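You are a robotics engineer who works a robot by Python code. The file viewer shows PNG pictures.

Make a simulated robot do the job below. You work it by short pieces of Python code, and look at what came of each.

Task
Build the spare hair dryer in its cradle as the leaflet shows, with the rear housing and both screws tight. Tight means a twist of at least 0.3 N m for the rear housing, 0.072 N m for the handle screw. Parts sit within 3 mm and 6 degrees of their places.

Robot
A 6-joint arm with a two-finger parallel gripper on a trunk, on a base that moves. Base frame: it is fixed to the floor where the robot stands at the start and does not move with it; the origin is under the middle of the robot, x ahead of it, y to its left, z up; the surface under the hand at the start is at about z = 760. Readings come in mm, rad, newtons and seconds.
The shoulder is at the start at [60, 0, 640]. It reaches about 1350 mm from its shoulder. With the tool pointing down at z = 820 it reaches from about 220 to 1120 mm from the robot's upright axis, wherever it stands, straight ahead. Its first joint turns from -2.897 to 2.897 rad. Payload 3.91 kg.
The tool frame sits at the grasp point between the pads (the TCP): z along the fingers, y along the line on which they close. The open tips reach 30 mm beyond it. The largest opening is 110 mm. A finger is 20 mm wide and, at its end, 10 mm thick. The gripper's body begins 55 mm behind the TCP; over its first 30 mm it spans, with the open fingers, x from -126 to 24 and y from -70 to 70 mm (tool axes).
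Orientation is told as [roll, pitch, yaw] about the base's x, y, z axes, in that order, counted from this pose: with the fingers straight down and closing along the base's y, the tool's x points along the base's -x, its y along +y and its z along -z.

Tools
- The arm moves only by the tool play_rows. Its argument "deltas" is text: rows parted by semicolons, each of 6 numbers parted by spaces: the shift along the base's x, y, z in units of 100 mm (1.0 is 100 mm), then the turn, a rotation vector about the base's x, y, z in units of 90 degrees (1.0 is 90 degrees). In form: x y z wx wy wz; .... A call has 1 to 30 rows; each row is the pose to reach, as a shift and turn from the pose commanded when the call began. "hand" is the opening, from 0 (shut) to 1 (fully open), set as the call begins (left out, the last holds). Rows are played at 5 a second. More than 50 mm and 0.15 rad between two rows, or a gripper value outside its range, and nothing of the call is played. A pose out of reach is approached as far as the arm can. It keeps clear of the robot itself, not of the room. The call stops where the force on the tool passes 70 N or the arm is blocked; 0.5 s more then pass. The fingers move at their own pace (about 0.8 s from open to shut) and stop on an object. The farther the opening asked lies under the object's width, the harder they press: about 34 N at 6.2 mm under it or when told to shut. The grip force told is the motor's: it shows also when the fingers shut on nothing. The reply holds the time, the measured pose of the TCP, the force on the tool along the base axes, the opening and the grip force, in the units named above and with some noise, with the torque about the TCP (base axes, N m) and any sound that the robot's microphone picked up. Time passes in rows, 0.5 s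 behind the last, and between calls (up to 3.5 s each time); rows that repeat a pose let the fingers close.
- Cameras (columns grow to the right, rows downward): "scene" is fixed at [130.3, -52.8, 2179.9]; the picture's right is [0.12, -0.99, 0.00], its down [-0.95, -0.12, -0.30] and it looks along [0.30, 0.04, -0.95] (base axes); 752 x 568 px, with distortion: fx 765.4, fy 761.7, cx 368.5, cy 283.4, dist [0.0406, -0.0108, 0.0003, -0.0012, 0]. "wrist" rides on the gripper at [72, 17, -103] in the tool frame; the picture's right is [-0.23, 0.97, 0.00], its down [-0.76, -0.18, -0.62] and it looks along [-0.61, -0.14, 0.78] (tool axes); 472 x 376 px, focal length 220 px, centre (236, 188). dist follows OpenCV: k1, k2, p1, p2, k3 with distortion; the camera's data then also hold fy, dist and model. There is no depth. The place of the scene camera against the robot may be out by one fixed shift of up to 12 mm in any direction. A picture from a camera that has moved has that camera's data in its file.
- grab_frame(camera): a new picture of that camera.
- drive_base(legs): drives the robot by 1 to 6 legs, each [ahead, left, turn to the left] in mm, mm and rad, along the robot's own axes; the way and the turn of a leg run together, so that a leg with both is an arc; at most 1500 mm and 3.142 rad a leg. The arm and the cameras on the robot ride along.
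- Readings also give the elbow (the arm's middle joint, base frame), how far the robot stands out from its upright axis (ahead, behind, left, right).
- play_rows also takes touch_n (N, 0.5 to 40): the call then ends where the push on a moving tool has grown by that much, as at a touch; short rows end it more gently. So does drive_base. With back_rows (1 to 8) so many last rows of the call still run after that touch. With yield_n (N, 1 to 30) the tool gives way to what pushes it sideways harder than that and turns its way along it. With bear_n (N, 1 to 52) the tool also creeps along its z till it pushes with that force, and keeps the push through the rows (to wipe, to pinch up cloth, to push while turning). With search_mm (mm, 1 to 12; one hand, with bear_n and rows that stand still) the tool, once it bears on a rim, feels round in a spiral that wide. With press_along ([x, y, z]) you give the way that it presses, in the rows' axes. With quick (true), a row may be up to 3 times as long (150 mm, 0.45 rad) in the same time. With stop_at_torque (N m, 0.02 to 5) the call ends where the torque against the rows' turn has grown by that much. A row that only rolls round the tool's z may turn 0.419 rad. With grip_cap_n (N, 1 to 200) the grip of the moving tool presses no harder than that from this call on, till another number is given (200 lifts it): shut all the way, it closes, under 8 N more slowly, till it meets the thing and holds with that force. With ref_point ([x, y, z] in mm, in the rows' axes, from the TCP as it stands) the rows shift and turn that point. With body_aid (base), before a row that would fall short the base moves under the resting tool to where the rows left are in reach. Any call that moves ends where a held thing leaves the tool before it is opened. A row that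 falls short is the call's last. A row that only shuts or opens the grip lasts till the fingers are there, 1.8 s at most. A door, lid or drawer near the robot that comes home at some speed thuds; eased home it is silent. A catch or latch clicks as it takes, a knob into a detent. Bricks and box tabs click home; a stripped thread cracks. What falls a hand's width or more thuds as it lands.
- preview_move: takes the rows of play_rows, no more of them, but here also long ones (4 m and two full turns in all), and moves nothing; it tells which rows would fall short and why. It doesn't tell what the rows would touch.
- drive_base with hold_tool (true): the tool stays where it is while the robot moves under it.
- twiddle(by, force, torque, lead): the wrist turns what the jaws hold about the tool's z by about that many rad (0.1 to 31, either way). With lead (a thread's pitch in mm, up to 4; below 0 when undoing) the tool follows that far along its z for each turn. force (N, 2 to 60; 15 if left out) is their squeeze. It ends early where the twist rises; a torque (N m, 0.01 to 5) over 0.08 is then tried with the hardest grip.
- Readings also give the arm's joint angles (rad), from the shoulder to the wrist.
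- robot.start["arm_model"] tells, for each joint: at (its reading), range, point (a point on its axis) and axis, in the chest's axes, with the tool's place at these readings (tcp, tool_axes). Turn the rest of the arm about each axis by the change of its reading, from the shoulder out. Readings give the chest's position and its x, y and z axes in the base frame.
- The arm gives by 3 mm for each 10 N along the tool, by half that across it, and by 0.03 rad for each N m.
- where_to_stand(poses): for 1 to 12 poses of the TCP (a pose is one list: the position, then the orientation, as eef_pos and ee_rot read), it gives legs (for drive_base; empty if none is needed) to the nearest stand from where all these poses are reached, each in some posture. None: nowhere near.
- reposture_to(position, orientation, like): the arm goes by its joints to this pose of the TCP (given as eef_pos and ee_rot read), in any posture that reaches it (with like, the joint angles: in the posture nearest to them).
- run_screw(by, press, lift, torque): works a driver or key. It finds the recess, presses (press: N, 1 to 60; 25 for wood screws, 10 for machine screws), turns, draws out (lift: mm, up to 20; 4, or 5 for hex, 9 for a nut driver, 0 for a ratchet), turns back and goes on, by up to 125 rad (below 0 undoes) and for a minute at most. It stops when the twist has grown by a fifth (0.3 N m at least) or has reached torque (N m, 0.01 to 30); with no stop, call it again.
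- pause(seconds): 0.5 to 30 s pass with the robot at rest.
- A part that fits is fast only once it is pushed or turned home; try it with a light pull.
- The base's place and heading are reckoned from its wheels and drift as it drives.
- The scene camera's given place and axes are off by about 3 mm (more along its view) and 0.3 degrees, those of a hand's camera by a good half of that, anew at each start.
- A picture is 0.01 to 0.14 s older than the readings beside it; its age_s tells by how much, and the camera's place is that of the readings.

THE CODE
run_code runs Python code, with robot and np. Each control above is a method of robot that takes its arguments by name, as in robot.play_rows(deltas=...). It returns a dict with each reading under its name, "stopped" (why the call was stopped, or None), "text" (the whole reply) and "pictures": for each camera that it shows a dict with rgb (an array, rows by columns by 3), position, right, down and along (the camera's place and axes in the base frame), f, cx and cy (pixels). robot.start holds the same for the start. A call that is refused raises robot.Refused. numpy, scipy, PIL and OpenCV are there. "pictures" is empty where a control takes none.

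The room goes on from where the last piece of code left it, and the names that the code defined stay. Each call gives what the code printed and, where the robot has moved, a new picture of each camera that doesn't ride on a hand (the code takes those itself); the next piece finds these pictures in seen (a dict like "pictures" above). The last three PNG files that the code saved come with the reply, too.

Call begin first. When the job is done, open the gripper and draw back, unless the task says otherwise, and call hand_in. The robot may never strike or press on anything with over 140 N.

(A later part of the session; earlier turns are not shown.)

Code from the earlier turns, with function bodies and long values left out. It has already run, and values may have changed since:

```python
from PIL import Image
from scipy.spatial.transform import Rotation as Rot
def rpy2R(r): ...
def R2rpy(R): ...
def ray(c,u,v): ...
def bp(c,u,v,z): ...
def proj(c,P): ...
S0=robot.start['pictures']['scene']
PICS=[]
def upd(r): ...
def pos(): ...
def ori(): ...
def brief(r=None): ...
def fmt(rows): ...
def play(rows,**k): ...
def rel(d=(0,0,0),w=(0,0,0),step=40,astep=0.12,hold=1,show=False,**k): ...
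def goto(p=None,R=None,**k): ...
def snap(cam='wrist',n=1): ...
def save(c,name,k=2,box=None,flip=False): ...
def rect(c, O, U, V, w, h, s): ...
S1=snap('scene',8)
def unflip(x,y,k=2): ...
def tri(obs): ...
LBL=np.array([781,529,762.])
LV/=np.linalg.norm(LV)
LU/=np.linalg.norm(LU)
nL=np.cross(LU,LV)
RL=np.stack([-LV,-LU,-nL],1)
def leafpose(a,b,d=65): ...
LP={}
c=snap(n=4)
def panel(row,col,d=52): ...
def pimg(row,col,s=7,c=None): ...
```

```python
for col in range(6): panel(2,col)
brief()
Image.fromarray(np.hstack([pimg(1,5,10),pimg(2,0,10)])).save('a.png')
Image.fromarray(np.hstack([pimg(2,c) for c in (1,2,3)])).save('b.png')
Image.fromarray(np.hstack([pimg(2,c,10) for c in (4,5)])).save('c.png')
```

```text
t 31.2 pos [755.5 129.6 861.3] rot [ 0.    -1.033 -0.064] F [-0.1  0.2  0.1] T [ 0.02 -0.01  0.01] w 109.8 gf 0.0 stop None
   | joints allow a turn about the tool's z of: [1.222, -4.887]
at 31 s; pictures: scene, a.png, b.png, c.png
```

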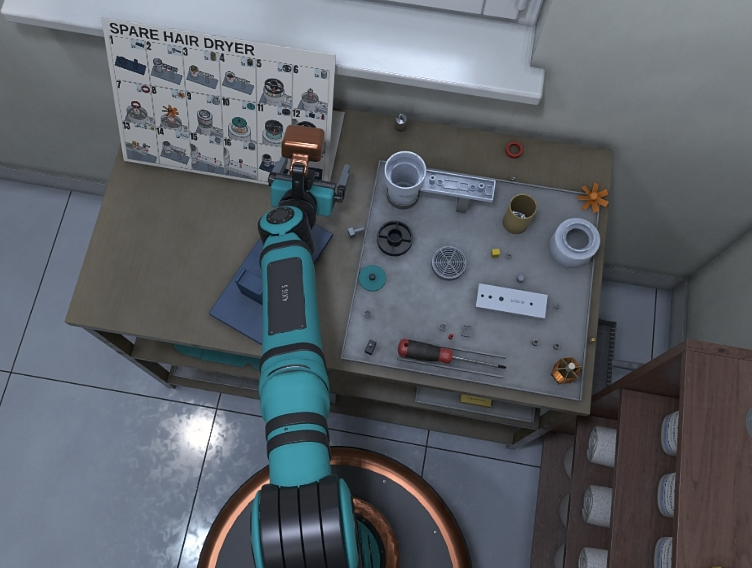

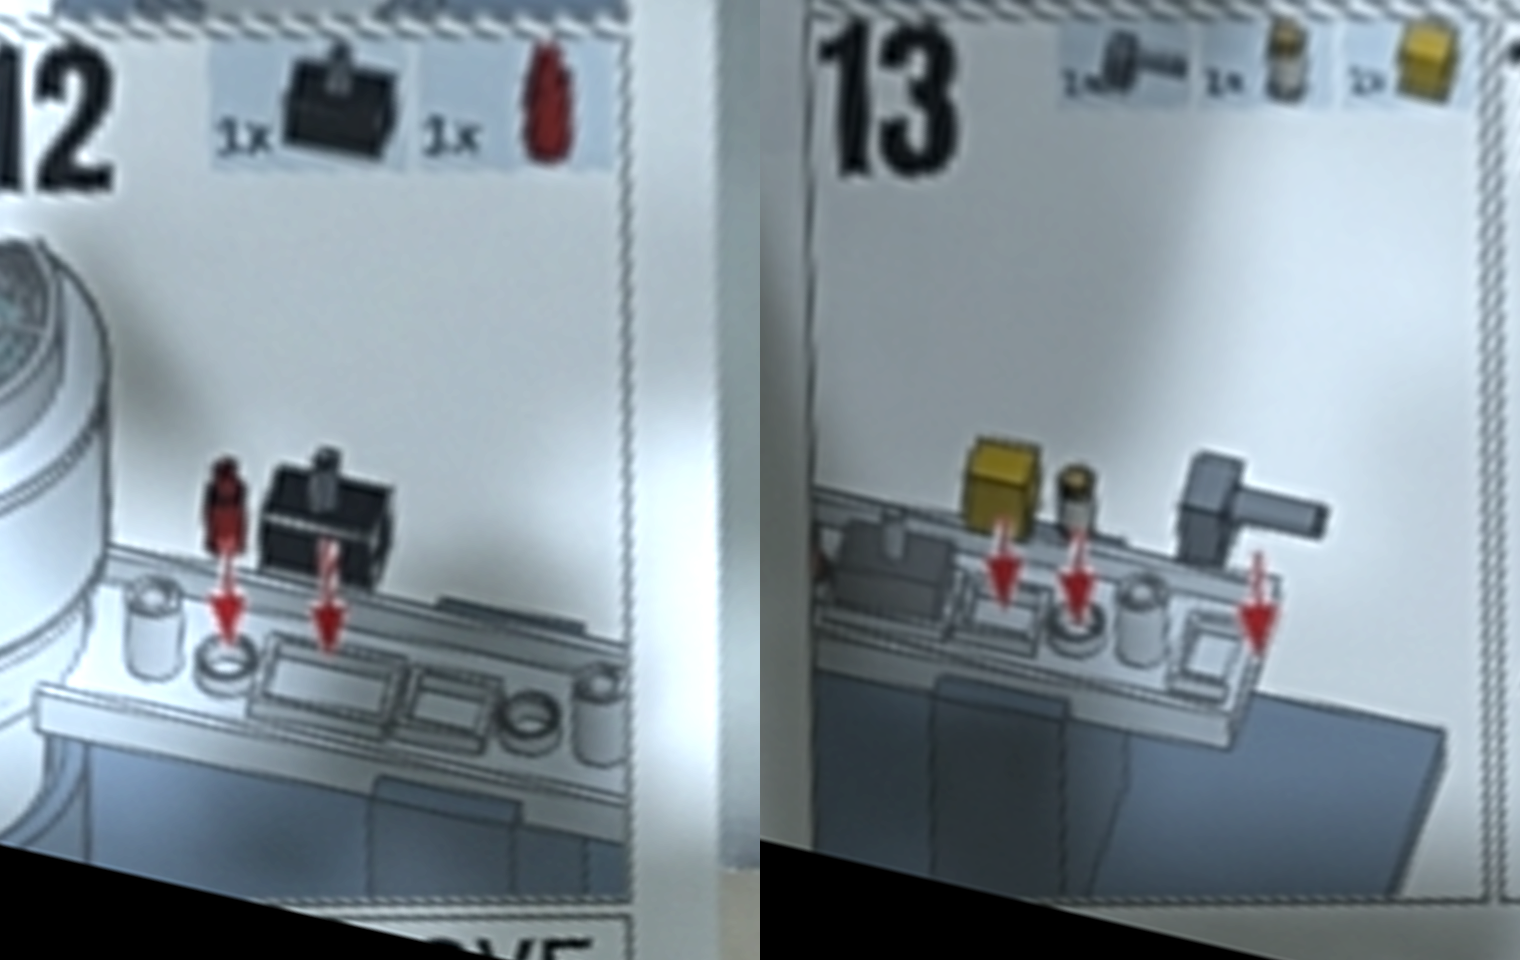

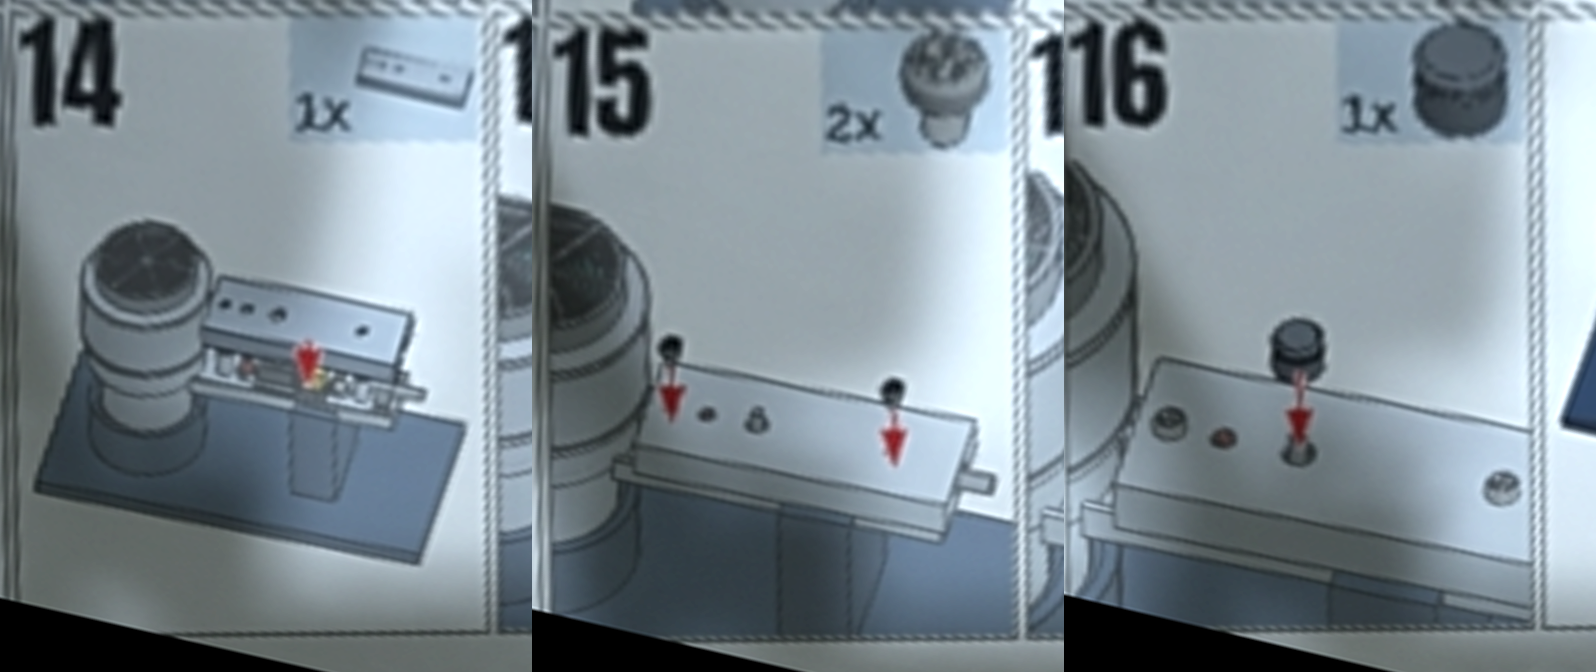

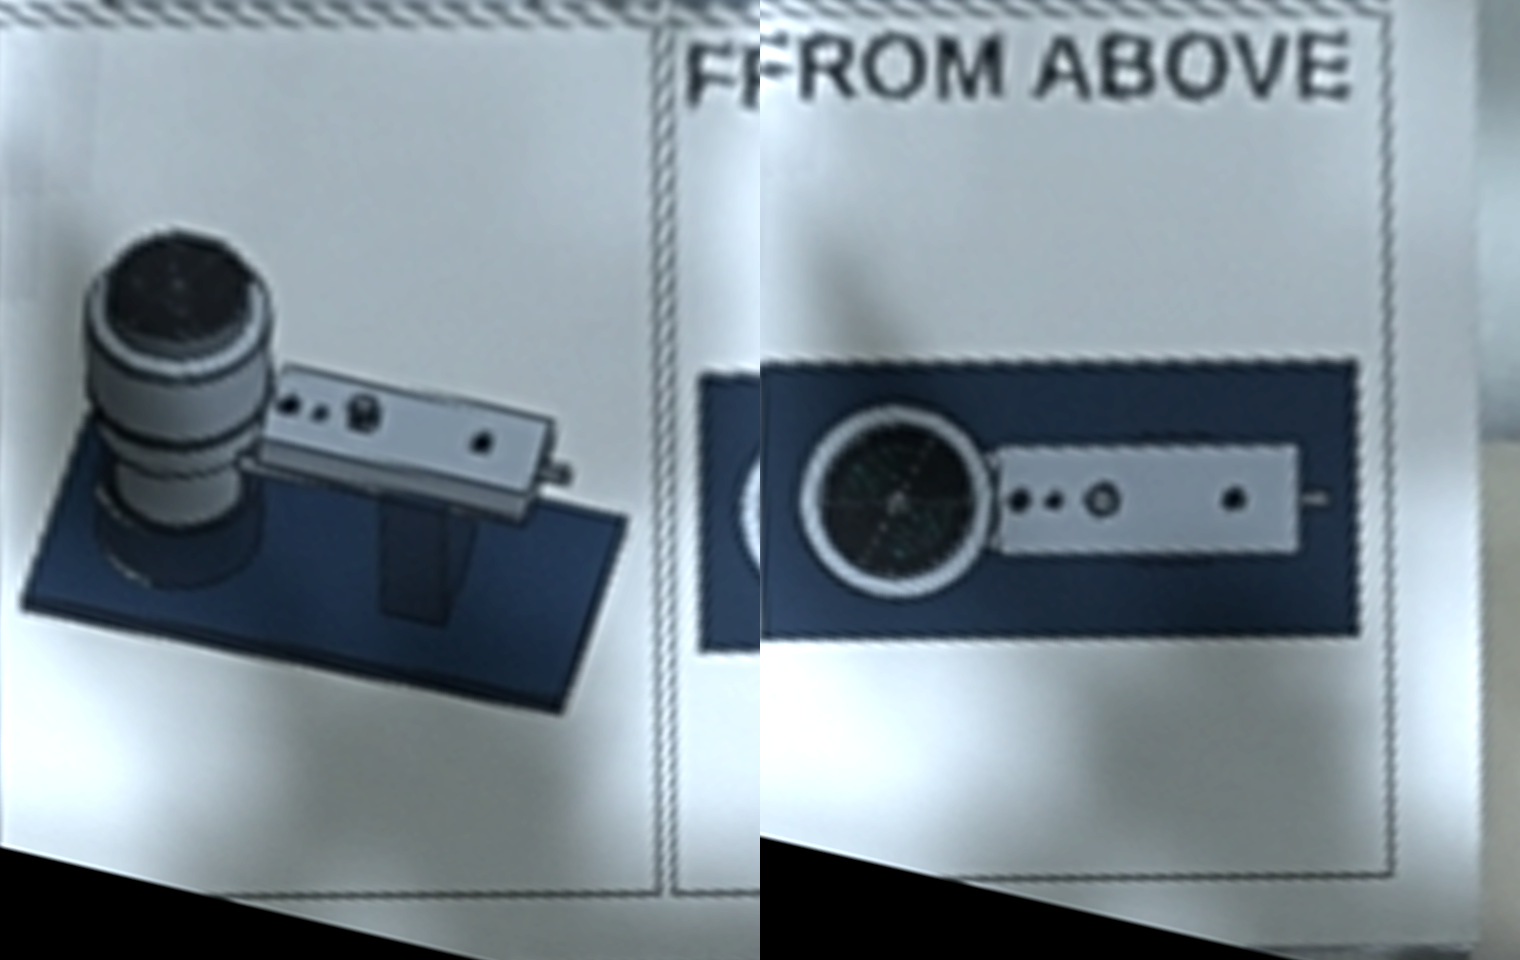

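```python
goto(pos()+nL*100+np.array([0,0,40]),RL)
goto([600,160,960],[0,0,0],show=True)
SV={}
def look(name,p,rot=(0,0,0),n=3,**k):
    goto(p,rot,**k); c=snap(n=n); SV[name]=c; return c
look('cr',[580,170,930])
look('t1',[720,-80,940])
look('t2',[750,-300,940])
for i,k in enumerate(['cr','t1','t2']): save(SV[k],'abc'[i]+'.png',3,(0,0,472,240),flip=True)
brief()
```

```text
t 35.8 pos [601.9 161.3 961.4] rot [0.003 0.005 0.006] F [-0.4 -0.1  0.1] T [-0.02  0.02  0.  ] w 109.8 gf 0.0 stop None
   | joints allow a turn about the tool's z of: [2.618, -3.142]
t 41.0 pos [ 750.5 -300.7  941.1] rot [0.006 0.001 0.002] F [-0.5 -0.1 -0.5] T [ 0.    0.   -0.01] w 109.8 gf 0.0 stop None
   | joints allow a turn about the tool's z of: [3.316, -2.443]
at 41 s; pictures: scene, a.png, b.png, c.png
```

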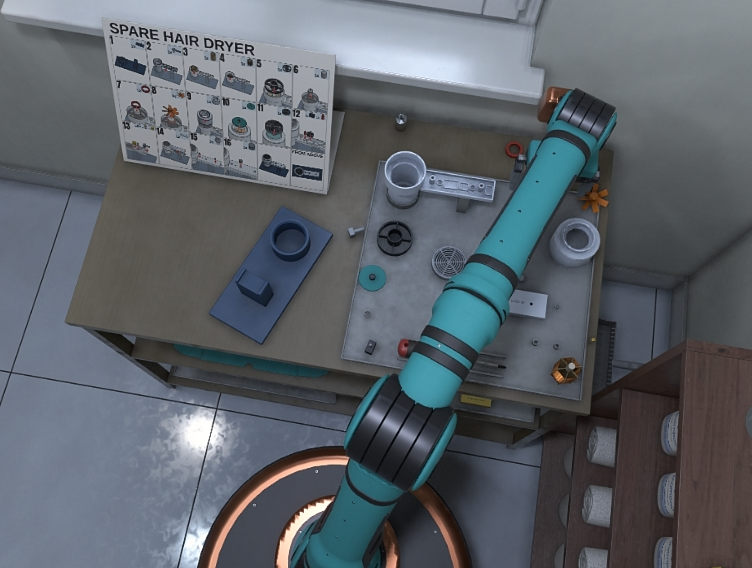

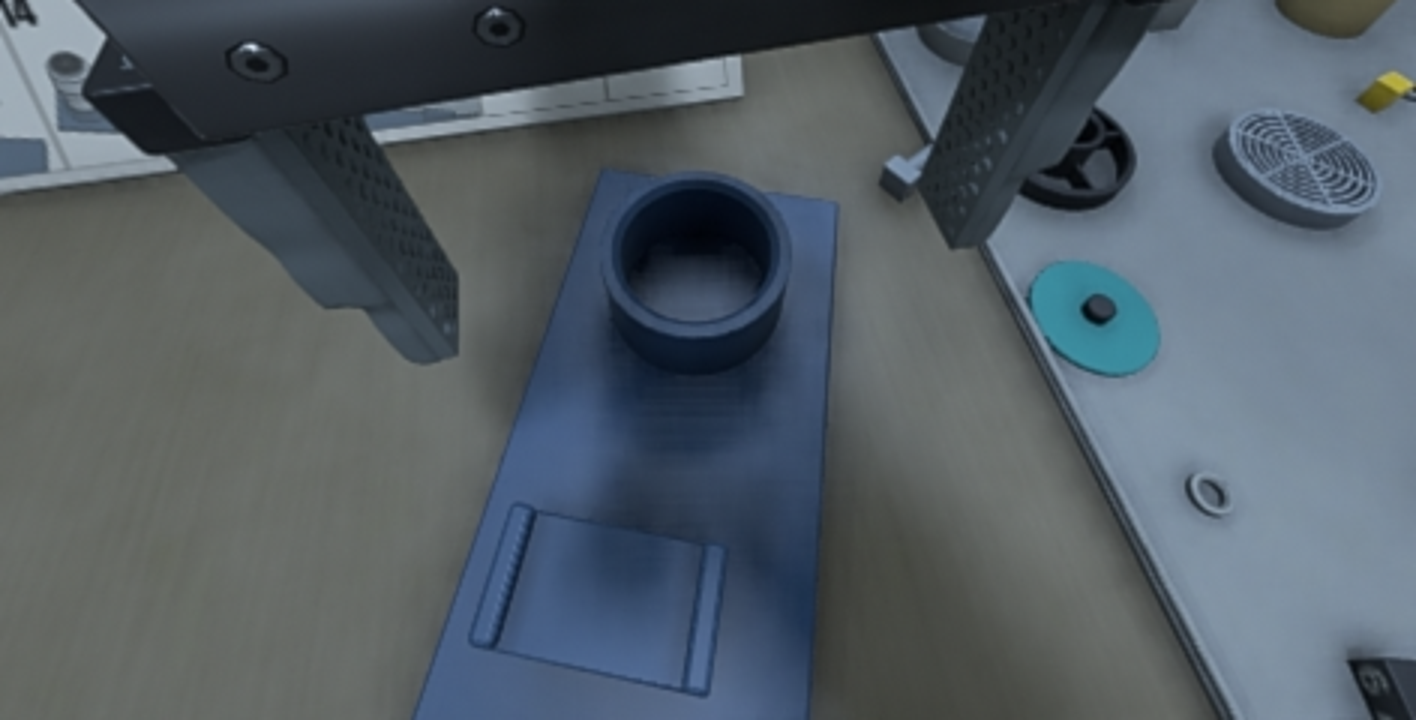

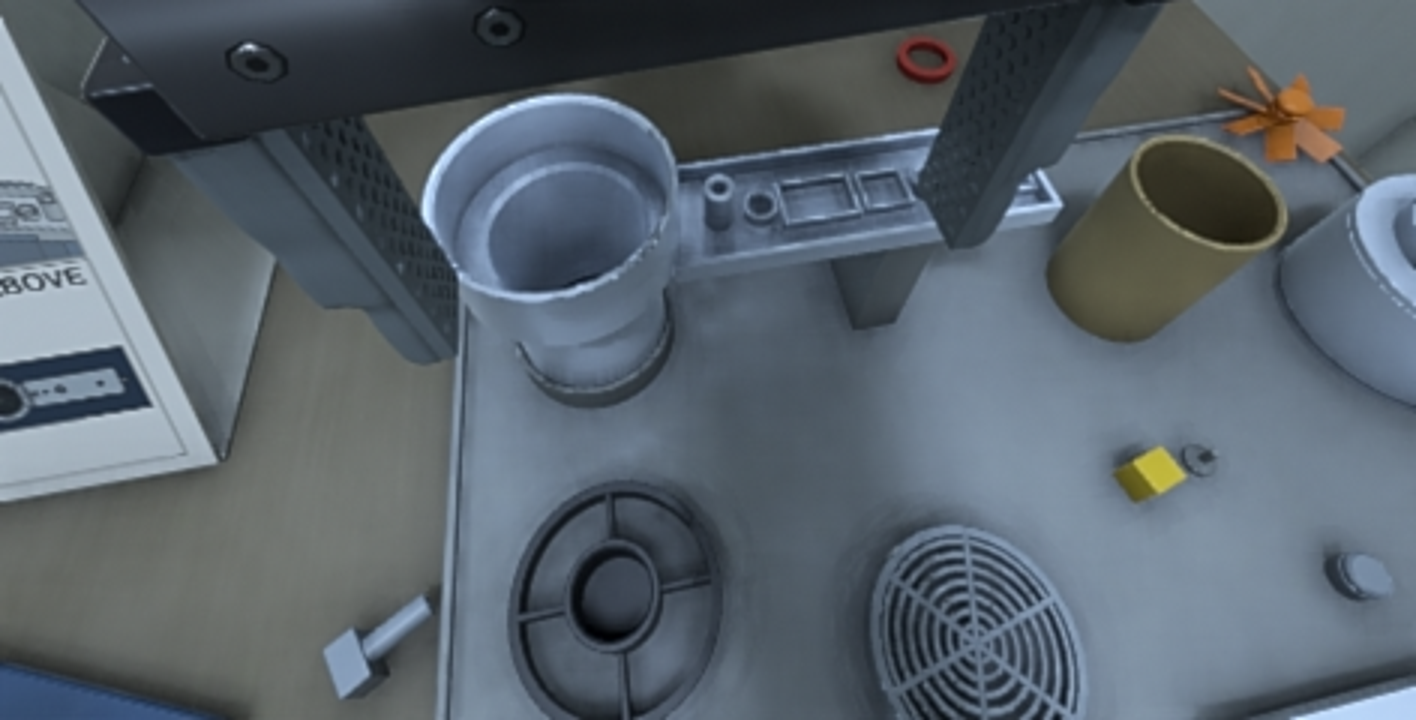

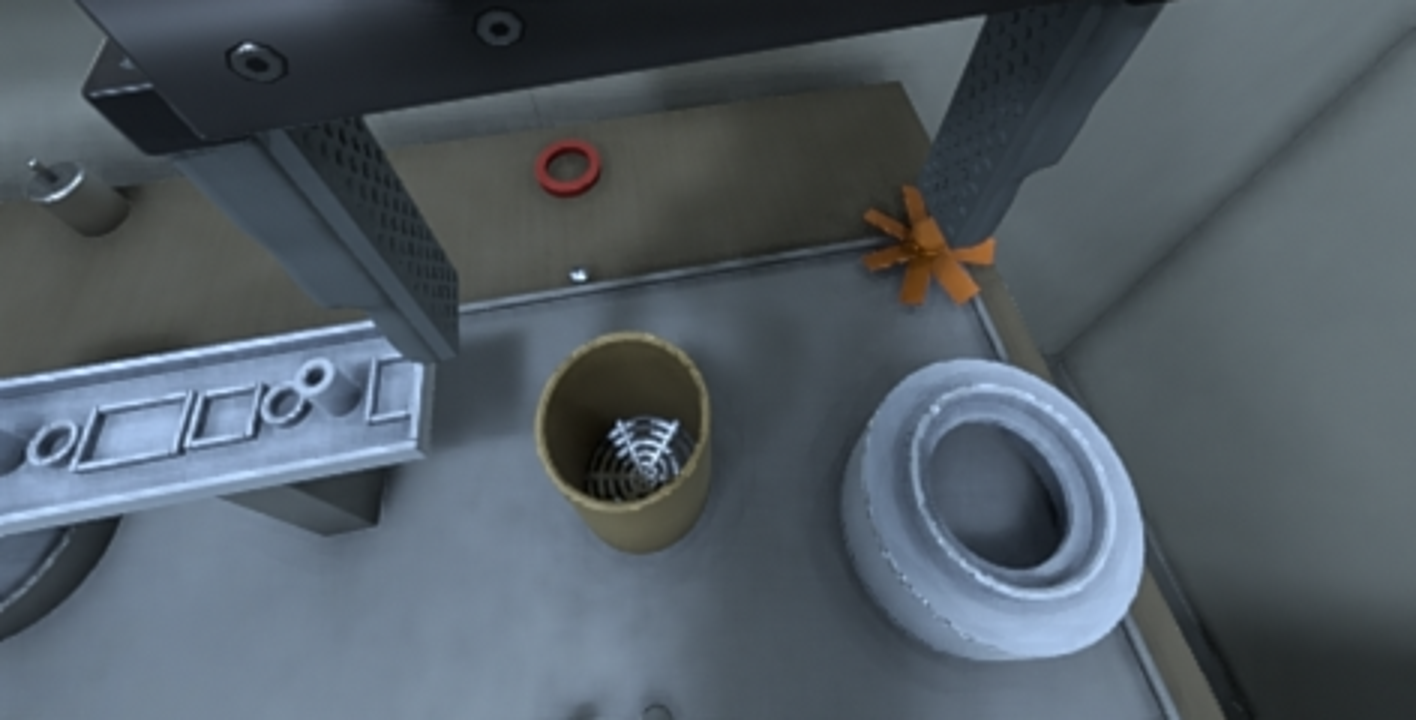

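```python
print('shelf',bp(S0,545,435,0),[bp(S0,687,343,z).round() for z in (1000,1100,1200)])
look('t3',[600,-300,930])
look('t4',[470,-300,920])
look('t5',[470,-90,900])
for i,k in enumerate(['t3','t4','t5']): save(SV[k],'abc'[i]+'.png',3,(0,0,472,240),flip=True)
brief()
```

```text
shelf [ 436.701 -513.677    0.   ] [array([ 467., -515., 1000.]), array([ 439., -476., 1100.]), array([ 410., -437., 1200.])]
t 46.3 pos [470.6 -86.4 899.3] rot [ 0.003  0.006 -0.004] F [-0.5 -0.5  0.5] T [0.02 0.   0.02] w 109.8 gf 0.1 stop None
   | joints allow a turn about the tool's z of: [3.142, -2.793]
at 46 s; pictures: scene, a.png, b.png, c.png
```

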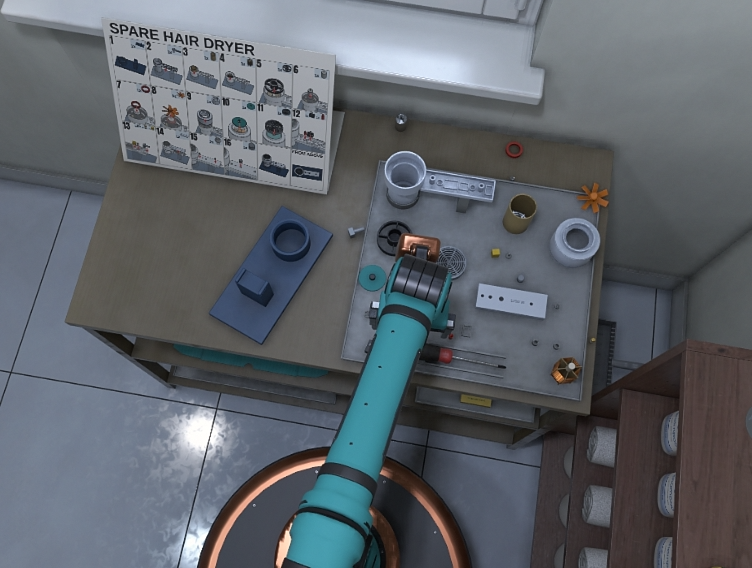

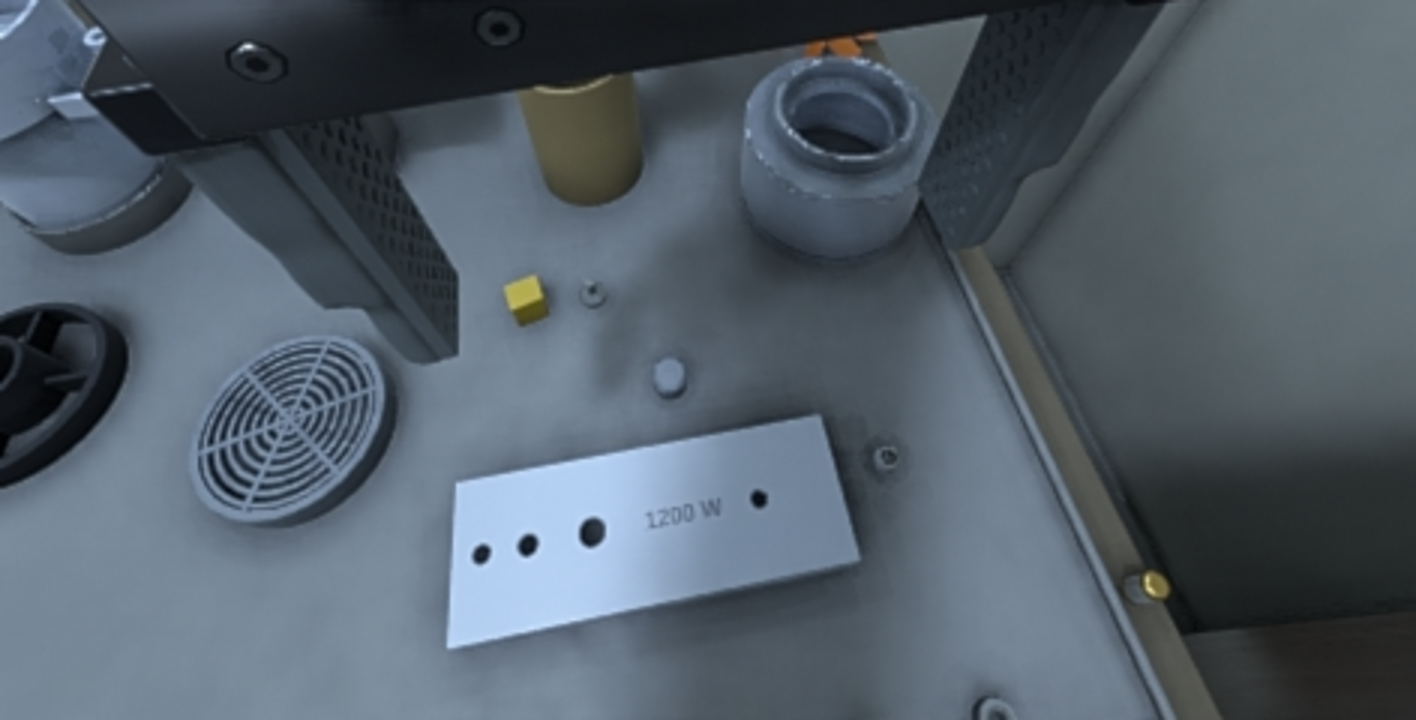

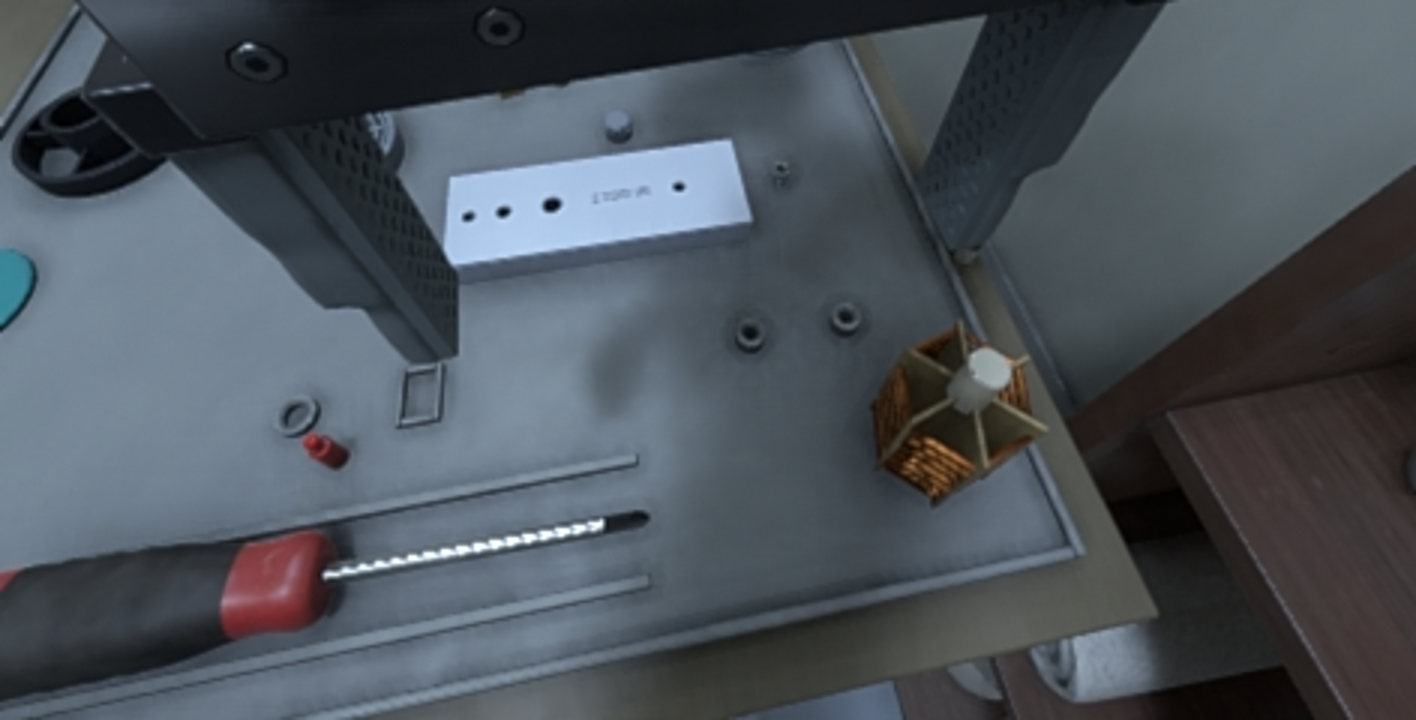

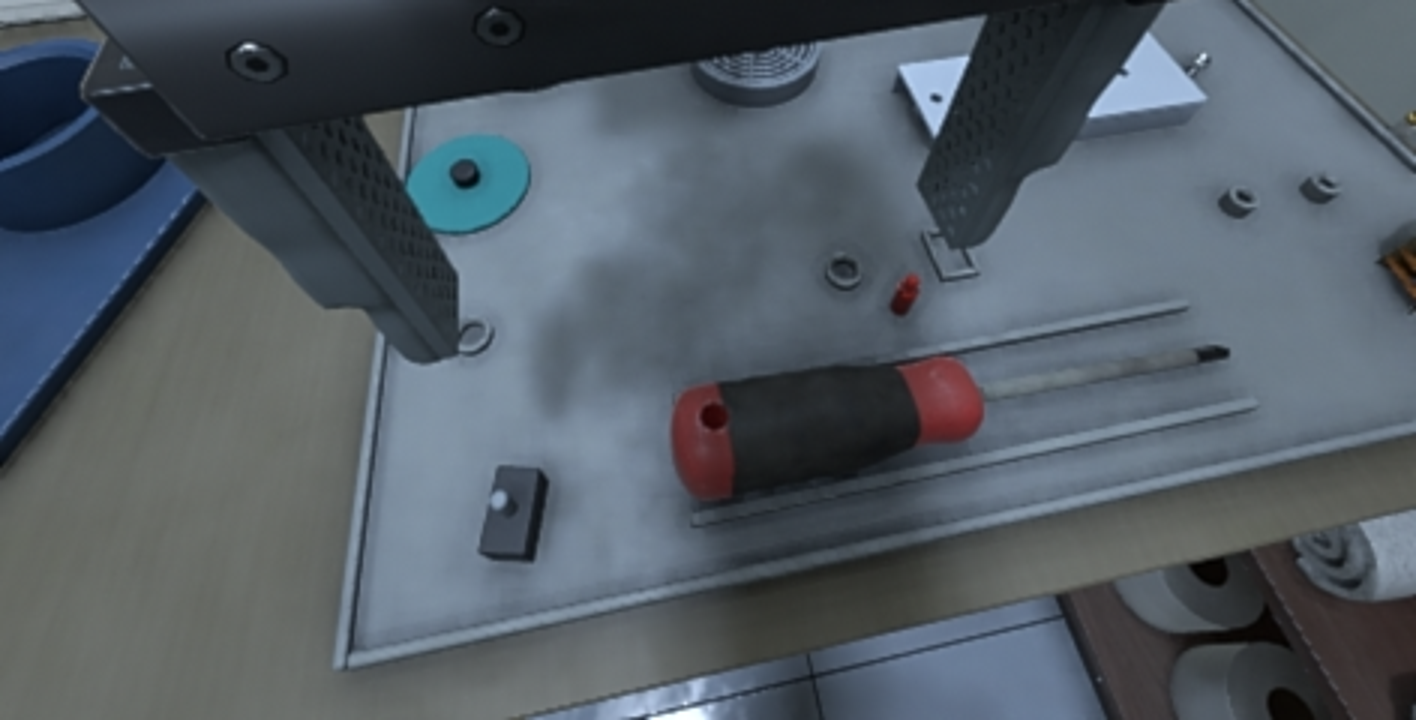

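```python
CAL=[]
goto([570,-260,920],[0,0,0])
cc=np.array([575,-265.])
for yaw,dz,off,pit in [(0,0,0,0),(0.7,0,10,0),(1.4,0,-10,0),(2.1,0,0,0),(1.0,30,20,0.3),(0,20,20,-0.3),(-0.7,0,10,0),(-1.4,0,-10,0),(-2.1,0,0,0),(-1.0,30,0,0.3),(0,-15,-20,0)]:
    p=np.r_[cc+ (off)*np.array([np.cos(yaw),np.sin(yaw)]),900+dz]
    if pit: p[:2]+=np.array([np.cos(yaw),np.sin(yaw)])*pit*150
    r=goto(p,[0,pit,yaw],hold=2)
    if r['stopped']: break
    CAL.append(snap(n=2))
def top(c,x,y,z,w=60,s=8,h=None):
    h=h or w
    # picture: up=+x, left=+y
    return rect(c,[x+h/2,y+w/2,z],[0,-1,0],[-1,0,0],w,h,s)
def mosaic(ims,nc):
    ims=list(ims)
    while len(ims)%nc: ims.append(np.zeros_like(ims[0]))
    return np.vstack([np.hstack(ims[i:i+nc]) for i in range(0,len(ims),nc)])
Image.fromarray(mosaic([top(c,575,-275,778,170,3,80) for c in CAL],3)).save('a.png')
brief()
```

```text
t 70.7 pos [ 554.4 -266.   884. ] rot [-0.004 -0.001  0.005] F [ 0.1 -0.1  0. ] T [0.   0.02 0.02] w 109.8 gf 0.1 stop None
   | mean force: [0.07, -0.05, -0.51]
   | joints allow a turn about the tool's z of: [3.491, -2.443]
at 71 s; pictures: scene, a.png
```

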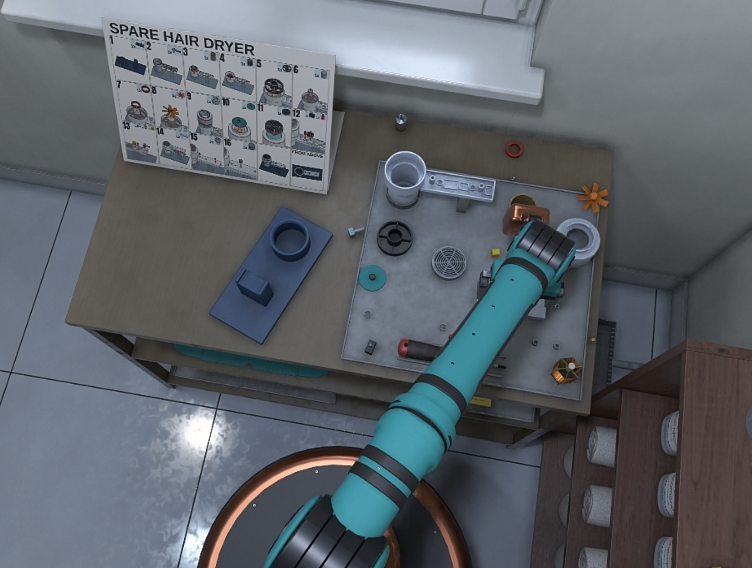

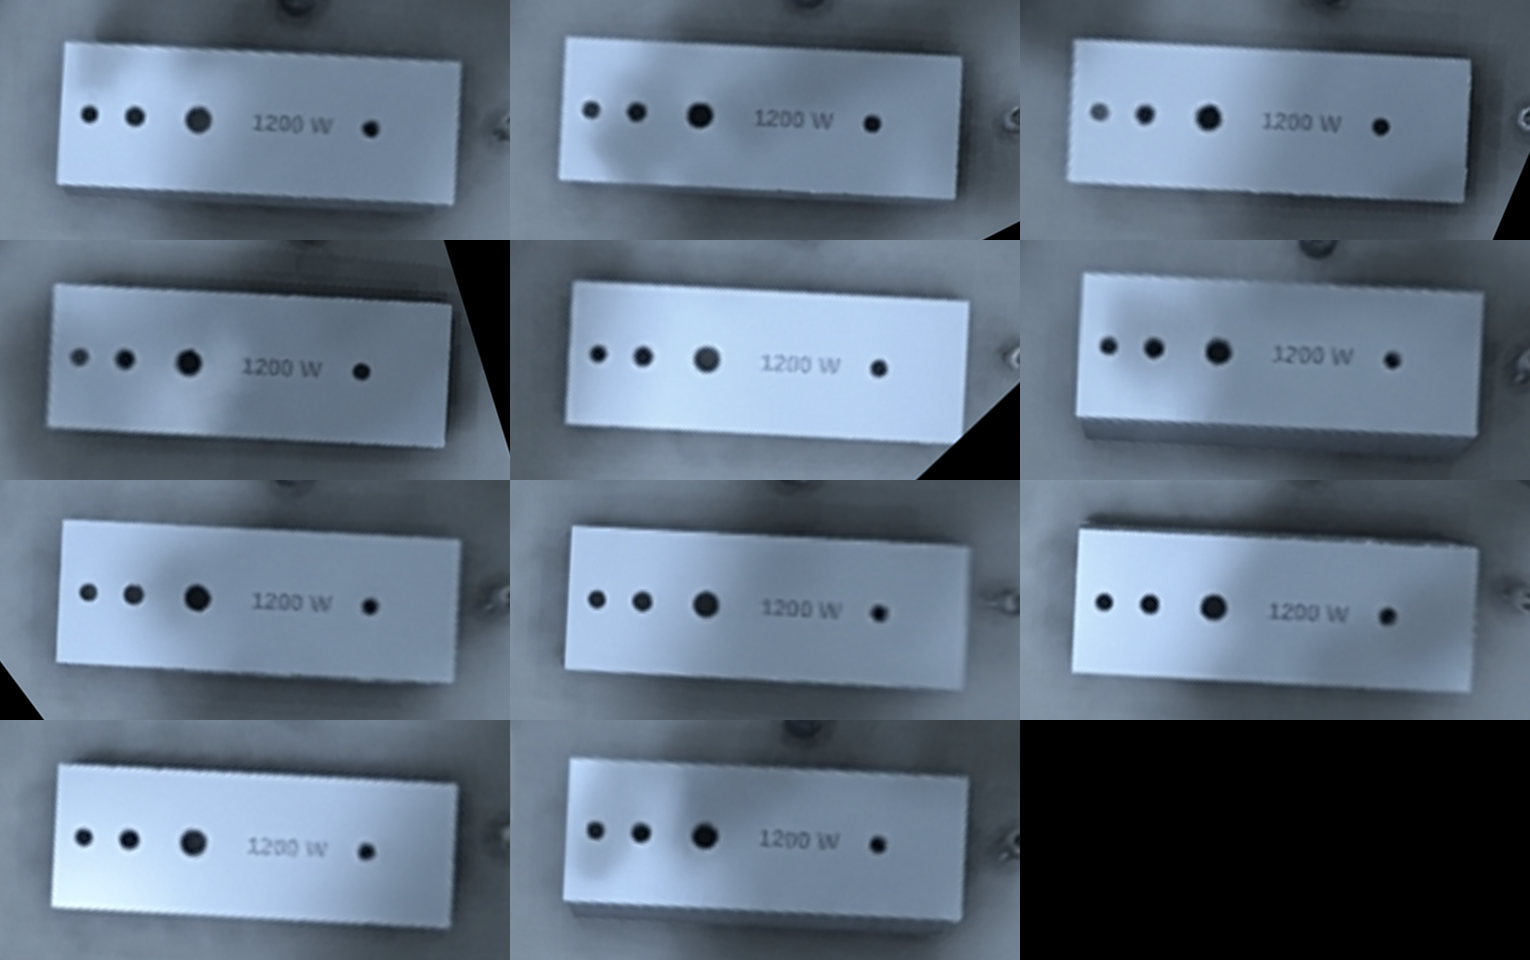

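```python
from scipy.optimize import least_squares
from scipy import ndimage as ndi
def camR(c): return np.stack([c['right'],c['down'],c['along']],1)
for c in CAL[:6]:
    print(c['R'].T@(c['position']-c['tcp']), Rot.from_matrix(c['R'].T@camR(c)).as_rotvec(), c['f'])
def blob(c,x,y,z,r=6,s=8,dark=True):
    for it in range(2):
        im=top(c,x,y,z,2*r,s).astype(float).mean(2)
        n=im.shape[0]; yy,xx=np.mgrid[:n,:n]; rr=np.hypot(yy-(n-1)/2,xx-(n-1)/2)/s
        bg=np.percentile(im[rr<r],75); lo=np.percentile(im[rr<r],3)
        m=np.clip(((bg+lo)/2-im)/(bg-lo)*4+.5,0,1)*(rr<r)
        lab,k=ndi.label(m>0); j=np.argmax(ndi.sum(m,lab,range(1,k+1)))+1; m=m*(lab==j)
        cy,cx=ndi.center_of_mass(m)
        x=x+r-(cy+.5)/s; y=y+r-(cx+.5)/s
    return np.array([x,y,z]),2*np.sqrt(m.sum()/np.pi)/s
H0=[(577,-217),(576,-232),(575,-253),(572,-311)]
OBS=[]
for i,c in enumerate(CAL):
    o=[]
    for j,(x,y) in enumerate(H0):
        P,d=blob(c,x,y,778,7); OBS.append((i,j,proj(c,P)[0])); o+=[*P[:2],d]
    print(np.round(o,1))
def fixcam(c,q):
    c2=dict(c); Rc=camR(c)
    c2['position']=c['position']+Rc@q[:3]; R2=Rc@Rot.from_rotvec(q[3:6]).as_matrix()
    c2['right'],c2['down'],c2['along']=R2.T
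    if len(q)>6: c2['f']=c['f']*(1+q[6]); c2['cx']=c['cx']+q[7]; c2['cy']=c['cy']+q[8]
    return c2
def res(x,nq=6):
    q=x[:nq]; P=x[nq:].reshape(-1,3); cs=[fixcam(c,q) for c in CAL]
    return np.r_[np.concatenate([proj(cs[i],P[j])[0]-uv for i,j,uv in OBS])/0.3,q[:3]/2,q[3:6]/0.004]
x0=np.r_[np.zeros(6),np.array([[x,y,778] for x,y in H0]).ravel()]
sol=least_squares(res,x0); print(sol.x[:6],sol.x[6:].reshape(-1,3)); rr=sol.fun[:-6].reshape(len(CAL),4,2)*.3
print(rr.std(), rr.mean(1), np.sqrt(np.diag(np.linalg.inv(sol.jac.T@sol.jac)))[:9])
```

```text
[  72.204   15.642 -102.498] [-0.479 -0.601  1.726] 219.9
[  70.162   16.22  -101.33 ] [-0.478 -0.601  1.726] 219.9
[  71.929   16.717 -101.84 ] [-0.478 -0.605  1.722] 219.9
[  73.355   17.688 -100.71 ] [-0.478 -0.606  1.725] 219.9
[  72.906   17.374 -101.427] [-0.477 -0.605  1.724] 219.9
[  72.854   15.19  -103.392] [-0.481 -0.604  1.724] 219.9
[ 576.8 -219.9    5.4  576.1 -235.1    6.3  574.9 -256.2    8.5  571.9 -313.6    5.2]
[ 578.3 -217.2    5.7  577.5 -232.3    6.2  576.4 -253.4    8.3  573.7 -310.8    5.5]
[ 577.6 -216.5    5.8  576.7 -231.8    6.   575.6 -253.     8.2  572.7 -310.3    5.5]
[ 575.9 -216.5    5.6  575.2 -231.7    6.1  574.1 -253.     8.2  571.1 -310.5    5.5]
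[ 577.  -219.4    5.3  576.1 -234.4    6.2  575.1 -255.7    8.4  572.1 -313.     5.4]
[ 579.6 -219.7    5.6  578.9 -234.7    6.3  577.7 -256.2    8.2  574.8 -314.1    5.1]
[ 577.5 -219.5    5.7  576.8 -234.6    6.6  575.6 -255.8    8.4  572.7 -313.4    5. ]
[ 575.2 -219.     5.7  574.4 -234.2    6.4  573.4 -255.5    8.4  570.5 -313.1    5.1]
[ 574.2 -218.1    5.5  573.5 -233.3    6.2  572.4 -254.7    8.4  569.4 -312.6    5.5]
[ 575.9 -217.9    5.5  575.1 -233.1    6.3  574.  -254.5    8.5  571.  -312.3    5.3]
[ 578.1 -218.6    5.7  577.3 -233.7    6.1  576.3 -255.     8.2  573.3 -312.7    5.2]
[ 0.416  1.428 -5.452 -0.003 -0.     0.004] [[ 576.432 -217.903  783.499]
 [ 575.613 -233.061  783.459]
 [ 574.431 -254.352  783.458]
 [ 571.225 -311.816  783.782]]
0.5055187816736132 [[ 1.076  0.708]
 [-0.556 -0.643]
 [-0.026 -0.159]
 [-0.595  0.3  ]
 [ 0.188  0.296]
 [ 0.696 -0.198]
 [-0.765 -0.322]
 [ 0.36   0.466]
 [ 0.529 -0.017]
 [-0.613 -0.145]
 [-0.306 -0.257]] [0.627 0.628 0.819 0.002 0.003 0.002 0.165 0.176 0.407]
at 71 s; pictures: none, as the robot has not moved
```

```python
A=[];
for i in range(8):
    c=robot.grab_frame(camera='wrist')['pictures']['wrist']
    P,d=blob(c,575,-255,778,7)
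    A.append(np.r_[c['position'],Rot.from_matrix(camR(c)).as_rotvec()*1000,proj(c,P)[0]])
print(np.array(A).round(2))
B=[]
for i in range(8):
    r=upd(robot.pause(seconds=0.5)); B.append(np.r_[r['eef_pos'],np.array(r['ee_rot'])*1000,r['time_s'],r['joint angles']])
print(np.array(B))
print(r['text'])
```

```text
[[ 482.9  -249.1   985.5  1997.85 1596.01  556.58  251.47  130.58]
 [ 482.9  -249.1   985.5  1997.85 1596.01  556.58  251.47  130.58]
 [ 482.9  -249.1   985.5  1997.85 1596.01  556.58  251.47  130.59]
 [ 482.9  -249.1   985.5  1997.85 1596.01  556.58  251.47  130.59]
 [ 482.9  -249.1   985.5  1997.85 1596.01  556.58  251.47  130.59]
 [ 482.9  -249.1   985.5  1997.85 1596.01  556.58  251.47  130.58]
 [ 482.9  -249.1   985.5  1997.85 1596.01  556.58  251.47  130.58]
 [ 482.9  -249.1   985.5  1997.85 1596.01  556.58  251.47  130.58]]
[[ 554.1   -266.     884.1     -4.      -1.       5.      71.2      0.492   -0.031    0.       1.95    -0.002    1.218   -0.496]
 [ 554.1   -266.     884.1     -4.      -1.       4.      71.7      0.492   -0.031    0.       1.95    -0.002    1.218   -0.496]
 [ 554.1   -266.     884.1     -4.      -1.       4.      72.2      0.492   -0.031    0.       1.95    -0.002    1.218   -0.496]
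 [ 554.1   -266.     884.1     -4.      -1.       4.      72.7      0.492   -0.031    0.       1.95    -0.002    1.218   -0.496]
 [ 554.1   -266.     884.1     -4.      -1.       4.      73.2      0.492   -0.031    0.       1.95    -0.002    1.218   -0.496]
 [ 554.1   -266.     884.1     -4.      -1.       4.      73.7      0.492   -0.031    0.       1.95    -0.002    1.218   -0.496]
 [ 554.1   -266.     884.1     -4.      -1.       4.      74.2      0.492   -0.031    0.       1.95    -0.002    1.218   -0.496]
 [ 554.1   -266.     884.1     -4.      -1.       4.      74.7      0.492   -0.031    0.       1.95    -0.002    1.218   -0.496]]
time_s: 74.7
eef_pos: [554.1, -266.0, 884.1]
ee_rot: [-0.004, -0.001, 0.004]
wrist_force: [0.4, -0.1, -0.3]
mean force: [-0.17, 0.32, 0.36]
torque: [0.0, -0.04, 0.02]
grip_width: 109.8
gripper_force: 0.0
joint angles: [0.492, -0.031, 0.0, 1.95, -0.002, 1.218, -0.496]
elbow: [87.1, -12.7, 1231.5]
robot x, y, heading: [-2.4, -2.6, 0.0]
stands out: [682.0, 305.0, 305.0, 335.0]
chest position: [60.5, -0.1, 640.2]
chest axes: [[1.0, 0.0, -0.0026], [0.0, 1.0, 0.0009], [0.0026, -0.0009, 1.0]]
at 75 s; pictures: scene
```

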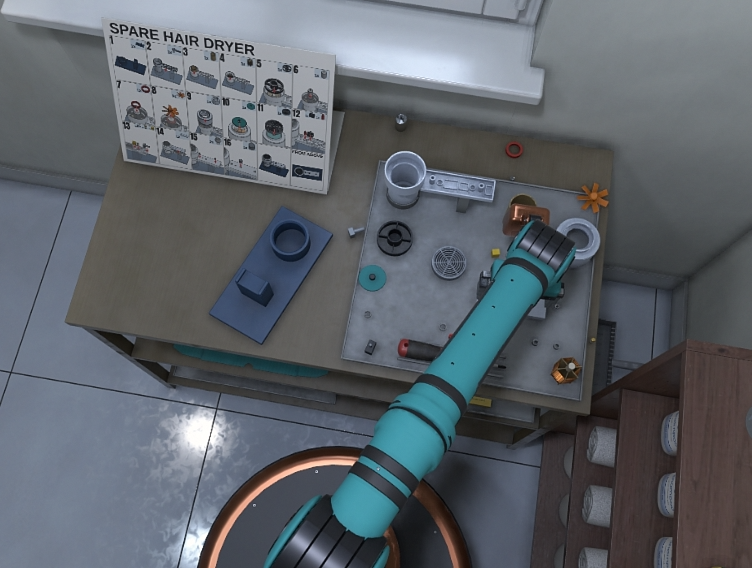

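```python
Mr=np.array([[-0.2281,0.9737,0],[-0.7608,-0.1782,-0.6241],[-0.6076,-0.1425,0.7814]]).T
Mr=Rot.from_matrix(Mr).as_matrix(); Mp=np.array([72,17,-103.])
def toolcam(c):
    c2=dict(c); c2['position']=c['tcp']+c['R']@Mp; c2['right'],c2['down'],c2['along']=(c['R']@Mr).T; return c2
for src,nm in ((lambda c:c,'given'),(toolcam,'tool')):
  for nq in (6,9):
    CS=[src(c) for c in CAL]
    def res(x):
        q=x[:nq]; P=x[nq:].reshape(-1,3); cs=[fixcam(c,q) for c in CS]
        return np.r_[np.concatenate([proj(cs[i],P[j])[0]-uv for i,j,uv in OBS])/0.3,q/np.array([2,2,3,.004,.004,.004,.01,1,1])[:nq]]
    x0=np.r_[np.zeros(nq),np.array([[x,y,778] for x,y in H0]).ravel()]
    sol=least_squares(res,x0); rr=sol.fun[:-nq].reshape(len(CAL),4,2)*.3
    print(nm,nq,sol.x[:nq].round(4),sol.x[nq:nq+3],rr.std(),(rr-rr.mean(1,keepdims=True)).std()); print(rr.mean(1).T.round(2))
for c in CAL: print(c['R'].T@(c['position']-c['tcp'])-Mp, (c['position']-c['tcp'])-c['R']@Mp, Rot.from_matrix(camR(c)@(c['R']@Mr).T).as_rotvec()*1000,c['age_s'])
```

```text
given 6 [ 0.405  1.432 -6.011 -0.004 -0.     0.004] [ 576.431 -217.805  783.525] 0.5040096529983673 0.10745996871466876
[[ 1.07 -0.55 -0.03 -0.59  0.19  0.7  -0.76  0.35  0.53 -0.61 -0.32]
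 [ 0.71 -0.63 -0.19  0.3   0.31 -0.16 -0.29  0.45 -0.01 -0.16 -0.3 ]]
given 9 [ 0.529  0.751 -4.415 -0.004  0.     0.004 -0.008  0.243 -0.787] [ 576.433 -217.779  783.572] 0.5029535091356052 0.11291281127496618
[[ 1.07 -0.56 -0.03 -0.57  0.2   0.71 -0.76  0.35  0.5  -0.61 -0.31]
 [ 0.71 -0.62 -0.21  0.29  0.32 -0.13 -0.3   0.43 -0.01 -0.16 -0.31]]
tool 6 [ 0.958  2.012 -4.442  0.004 -0.    -0.005] [ 575.708 -217.732  783.02 ] 0.40170624463864063 0.07767949084465033
[[ 0.32 -0.09 -0.01 -0.19  0.72 -0.41 -0.1   0.62 -0.27 -0.71  0.1 ]
 [ 0.29  0.68  0.29 -0.85 -0.14 -0.16 -0.05 -0.05  0.33 -0.06 -0.28]]
tool 9 [ 1.125  1.708 -2.972  0.003  0.    -0.004 -0.008  0.368 -0.071] [ 575.712 -217.738  783.118] 0.40119115416096657 0.08495038511169614
[[ 0.32 -0.1  -0.   -0.16  0.72 -0.41 -0.1   0.62 -0.29 -0.7   0.1 ]
 [ 0.3   0.68  0.28 -0.85 -0.13 -0.12 -0.08 -0.07  0.33 -0.05 -0.28]]
[ 0.204 -1.358  0.502] [-0.195 -1.357 -0.506] [ 2.378  1.969 -1.047] 0.03
[-1.838 -0.78   1.67 ] [ 1.908  0.583 -1.672] [ 0.125  2.576 -0.659] 0.023
[-0.071 -0.283  1.16 ] [ 0.289  0.019 -1.161] [-0.537 -1.804  1.861] 0.032
[1.355 0.688 2.29 ] [ 0.101 -1.505 -2.297] [ 0.944 -1.134 -1.548] 0.023
[0.906 0.374 1.573] [-1.036 -0.921 -1.23 ] [-1.476 -1.293  0.013] 0.029
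[ 0.854 -1.81  -0.392] [-0.936 -1.807  0.131] [ 0.688 -1.058  0.865] 0.035
[-0.146 -0.423 -0.072] [-0.162 -0.417  0.072] [ 2.795 -2.618  2.406] 0.026
[ 0.172  0.682 -0.864] [0.638 0.29  0.866] [3.75  0.417 0.801] 0.052
[ 0.346 -1.22  -0.971] [-0.874  0.917  0.973] [-0.56  -4.285 -0.742] 0.028
[ 0.123 -0.263 -0.429] [-0.216 -0.15   0.446] [ 2.37   0.783 -0.241] 0.034
[-0.687 -0.149  1.36 ] [ 0.689 -0.151 -1.359] [1.448 1.2   1.54 ] 0.024
at 75 s; pictures: none, as the robot has not moved
```

```python
def holes(c):
    return np.array([proj(c,blob(c,x,y,783.3,6.5)[0])[0] for x,y in [(576,-217.8),(575.2,-233),(574,-254.3),(571,-311.8)]])
EXP=[]; cmd=np.zeros(3)
for d in [(0,0,0),(1,0,0),(1,0,0),(1,0,0),(-1,0,0),(-1,0,0),(-1,0,0),(0,1,0),(0,1,0),(0,-1,0),(0,-1,0),(0,0,20),(0,0,-20),(20,0,0),(-20,0,0),(0,20,0),(0,-20,0),(0,0,20),(0,0,-20)]:
    r=rel(d,hold=2); cmd+=d; c=snap(); h=holes(c); EXP.append((cmd.copy(),c,h))
    P=np.mean([bp(c,*uv,783.3) for uv in h],0); ct=toolcam(c); P2=np.mean([bp(ct,*uv,783.3) for uv in h],0)
    print(cmd,pos()-cmd,np.array(r['ee_rot'])*1000,c['position']-cmd,h.mean(0).round(2),P[:2].round(2),P2[:2].round(2),r['chest position'])
```

```text
[0. 0. 0.] [ 554.1 -266.   884.1] [-4. -1.  4.] [ 482.6 -249.1  985.6] [252.11 130.68] [ 573.93 -254.86] [ 574.08 -255.27] [60.5, -0.1, 640.2]
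[1. 0. 0.] [ 553.7 -264.9  883.5] [-2. -1.  4.] [ 481.1 -249.4  986.7] [251.73 129.72] [ 572.54 -255.3 ] [ 573.35 -254.12] [60.5, -0.1, 640.2]
[2. 0. 0.] [ 554.3 -264.3  885.1] [-4. -1.  4.] [ 482.7 -249.4  986.6] [250.94 128.32] [ 573.56 -255.93] [ 574.06 -254.27] [60.5, -0.1, 640.2]
[3. 0. 0.] [ 554.5 -264.   884.2] [-2. -1.  4.] [ 482.9 -247.7  987.4] [250.63 127.71] [ 574.59 -254.18] [ 574.2  -253.92] [60.5, -0.1, 640.2]
[2. 0. 0.] [ 555.3 -264.   884.6] [-2. -1.  4.] [ 482.  -248.6  985.9] [250.88 128.89] [ 573.09 -255.41] [ 575.41 -253.91] [60.5, -0.1, 640.2]
[1. 0. 0.] [ 553.2 -263.6  883.4] [-2. -1.  4.] [ 481.2 -248.5  986.7] [251.14 130.19] [ 573.24 -255.28] [ 573.16 -253.47] [60.5, -0.1, 640.2]
[0. 0. 0.] [ 554.1 -265.   883.4] [-2. -1.  4.] [ 480.5 -247.8  987.4] [251.33 131.14] [ 572.53 -254.44] [ 574.07 -254.86] [60.5, -0.1, 640.2]
[0. 1. 0.] [ 554.2 -265.9  883.2] [-2. -1.  4.] [ 480.5 -248.7  987.3] [251.29 131.16] [ 572.47 -254.39] [ 574.09 -254.8 ] [60.5, -0.1, 640.2]
[0. 2. 0.] [ 552.3 -265.3  884.4] [-4. -1.  4.] [ 482.  -248.3  987.2] [250.17 131.37] [ 574.12 -254.24] [ 572.7  -254.57] [60.5, -0.1, 640.2]
[0. 1. 0.] [ 552.3 -264.3  884.4] [-2. -1.  4.] [ 482.  -247.3  987.2] [250.17 131.38] [ 574.11 -254.21] [ 572.72 -254.35] [60.5, -0.1, 640.2]
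[0. 0. 0.] [ 554.2 -264.7  884.4] [-2. -1.  4.] [ 481.  -249.2  985.8] [251.77 131.44] [ 572.66 -255.38] [ 575.03 -254.23] [60.5, -0.1, 640.2]
[ 0.  0. 20.] [ 552.9 -264.4  882.4] [-4. -3.  4.] [ 481.  -247.8  986.5] [250.62 123.94] [ 574.15 -254.52] [ 573.69 -254.31] [60.4, -0.0, 640.2]
[0. 0. 0.] [ 553.2 -265.   883.7] [-2. -1.  4.] [ 481.7 -248.   986.1] [251.38 131.19] [ 573.65 -254.48] [ 573.37 -254.83] [60.5, -0.1, 640.2]
[20.  0.  0.] [ 553.8 -264.9  883.1] [-4. -1.  4.] [ 481.5 -248.   985.6] [248.03 112.36] [ 574.05 -254.58] [ 574.78 -254.62] [60.6, -0.1, 640.2]
[0. 0. 0.] [ 554.8 -264.2  883.8] [-2. -3.  4.] [ 481.3 -249.1  984.4] [251.84 131.88] [ 573.12 -255.15] [ 576.04 -253.73] [60.5, -0.1, 640.2]
[ 0. 20.  0.] [ 552.9 -263.9  882.5] [-4. -1.  4.] [ 480.2 -247.2  985.9] [231.53 136.77] [ 573.51 -254.38] [ 573.92 -254.16] [60.4, -0.0, 640.2]
[0. 0. 0.] [ 554.2 -265.1  884.3] [-2. -1.  4.] [ 481.3 -248.9  984.8] [251.8  131.63] [ 573.02 -255.06] [ 575.19 -254.64] [60.5, -0.1, 640.2]
[ 0.  0. 20.] [ 555.1 -263.8  882.1] [-4. -3.  4.] [ 482.9 -247.8  986. ] [250.41 122.91] [ 574.19 -254.61] [ 574.62 -253.72] [60.5, -0.1, 640.2]
[0. 0. 0.] [ 555.7 -264.3  883.6] [-2. -1.  4.] [ 483.7 -248.6  985.8] [252.02 129.96] [ 574.19 -254.54] [ 574.7  -253.29] [60.5, -0.1, 640.2]
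at 89 s; pictures: scene
```

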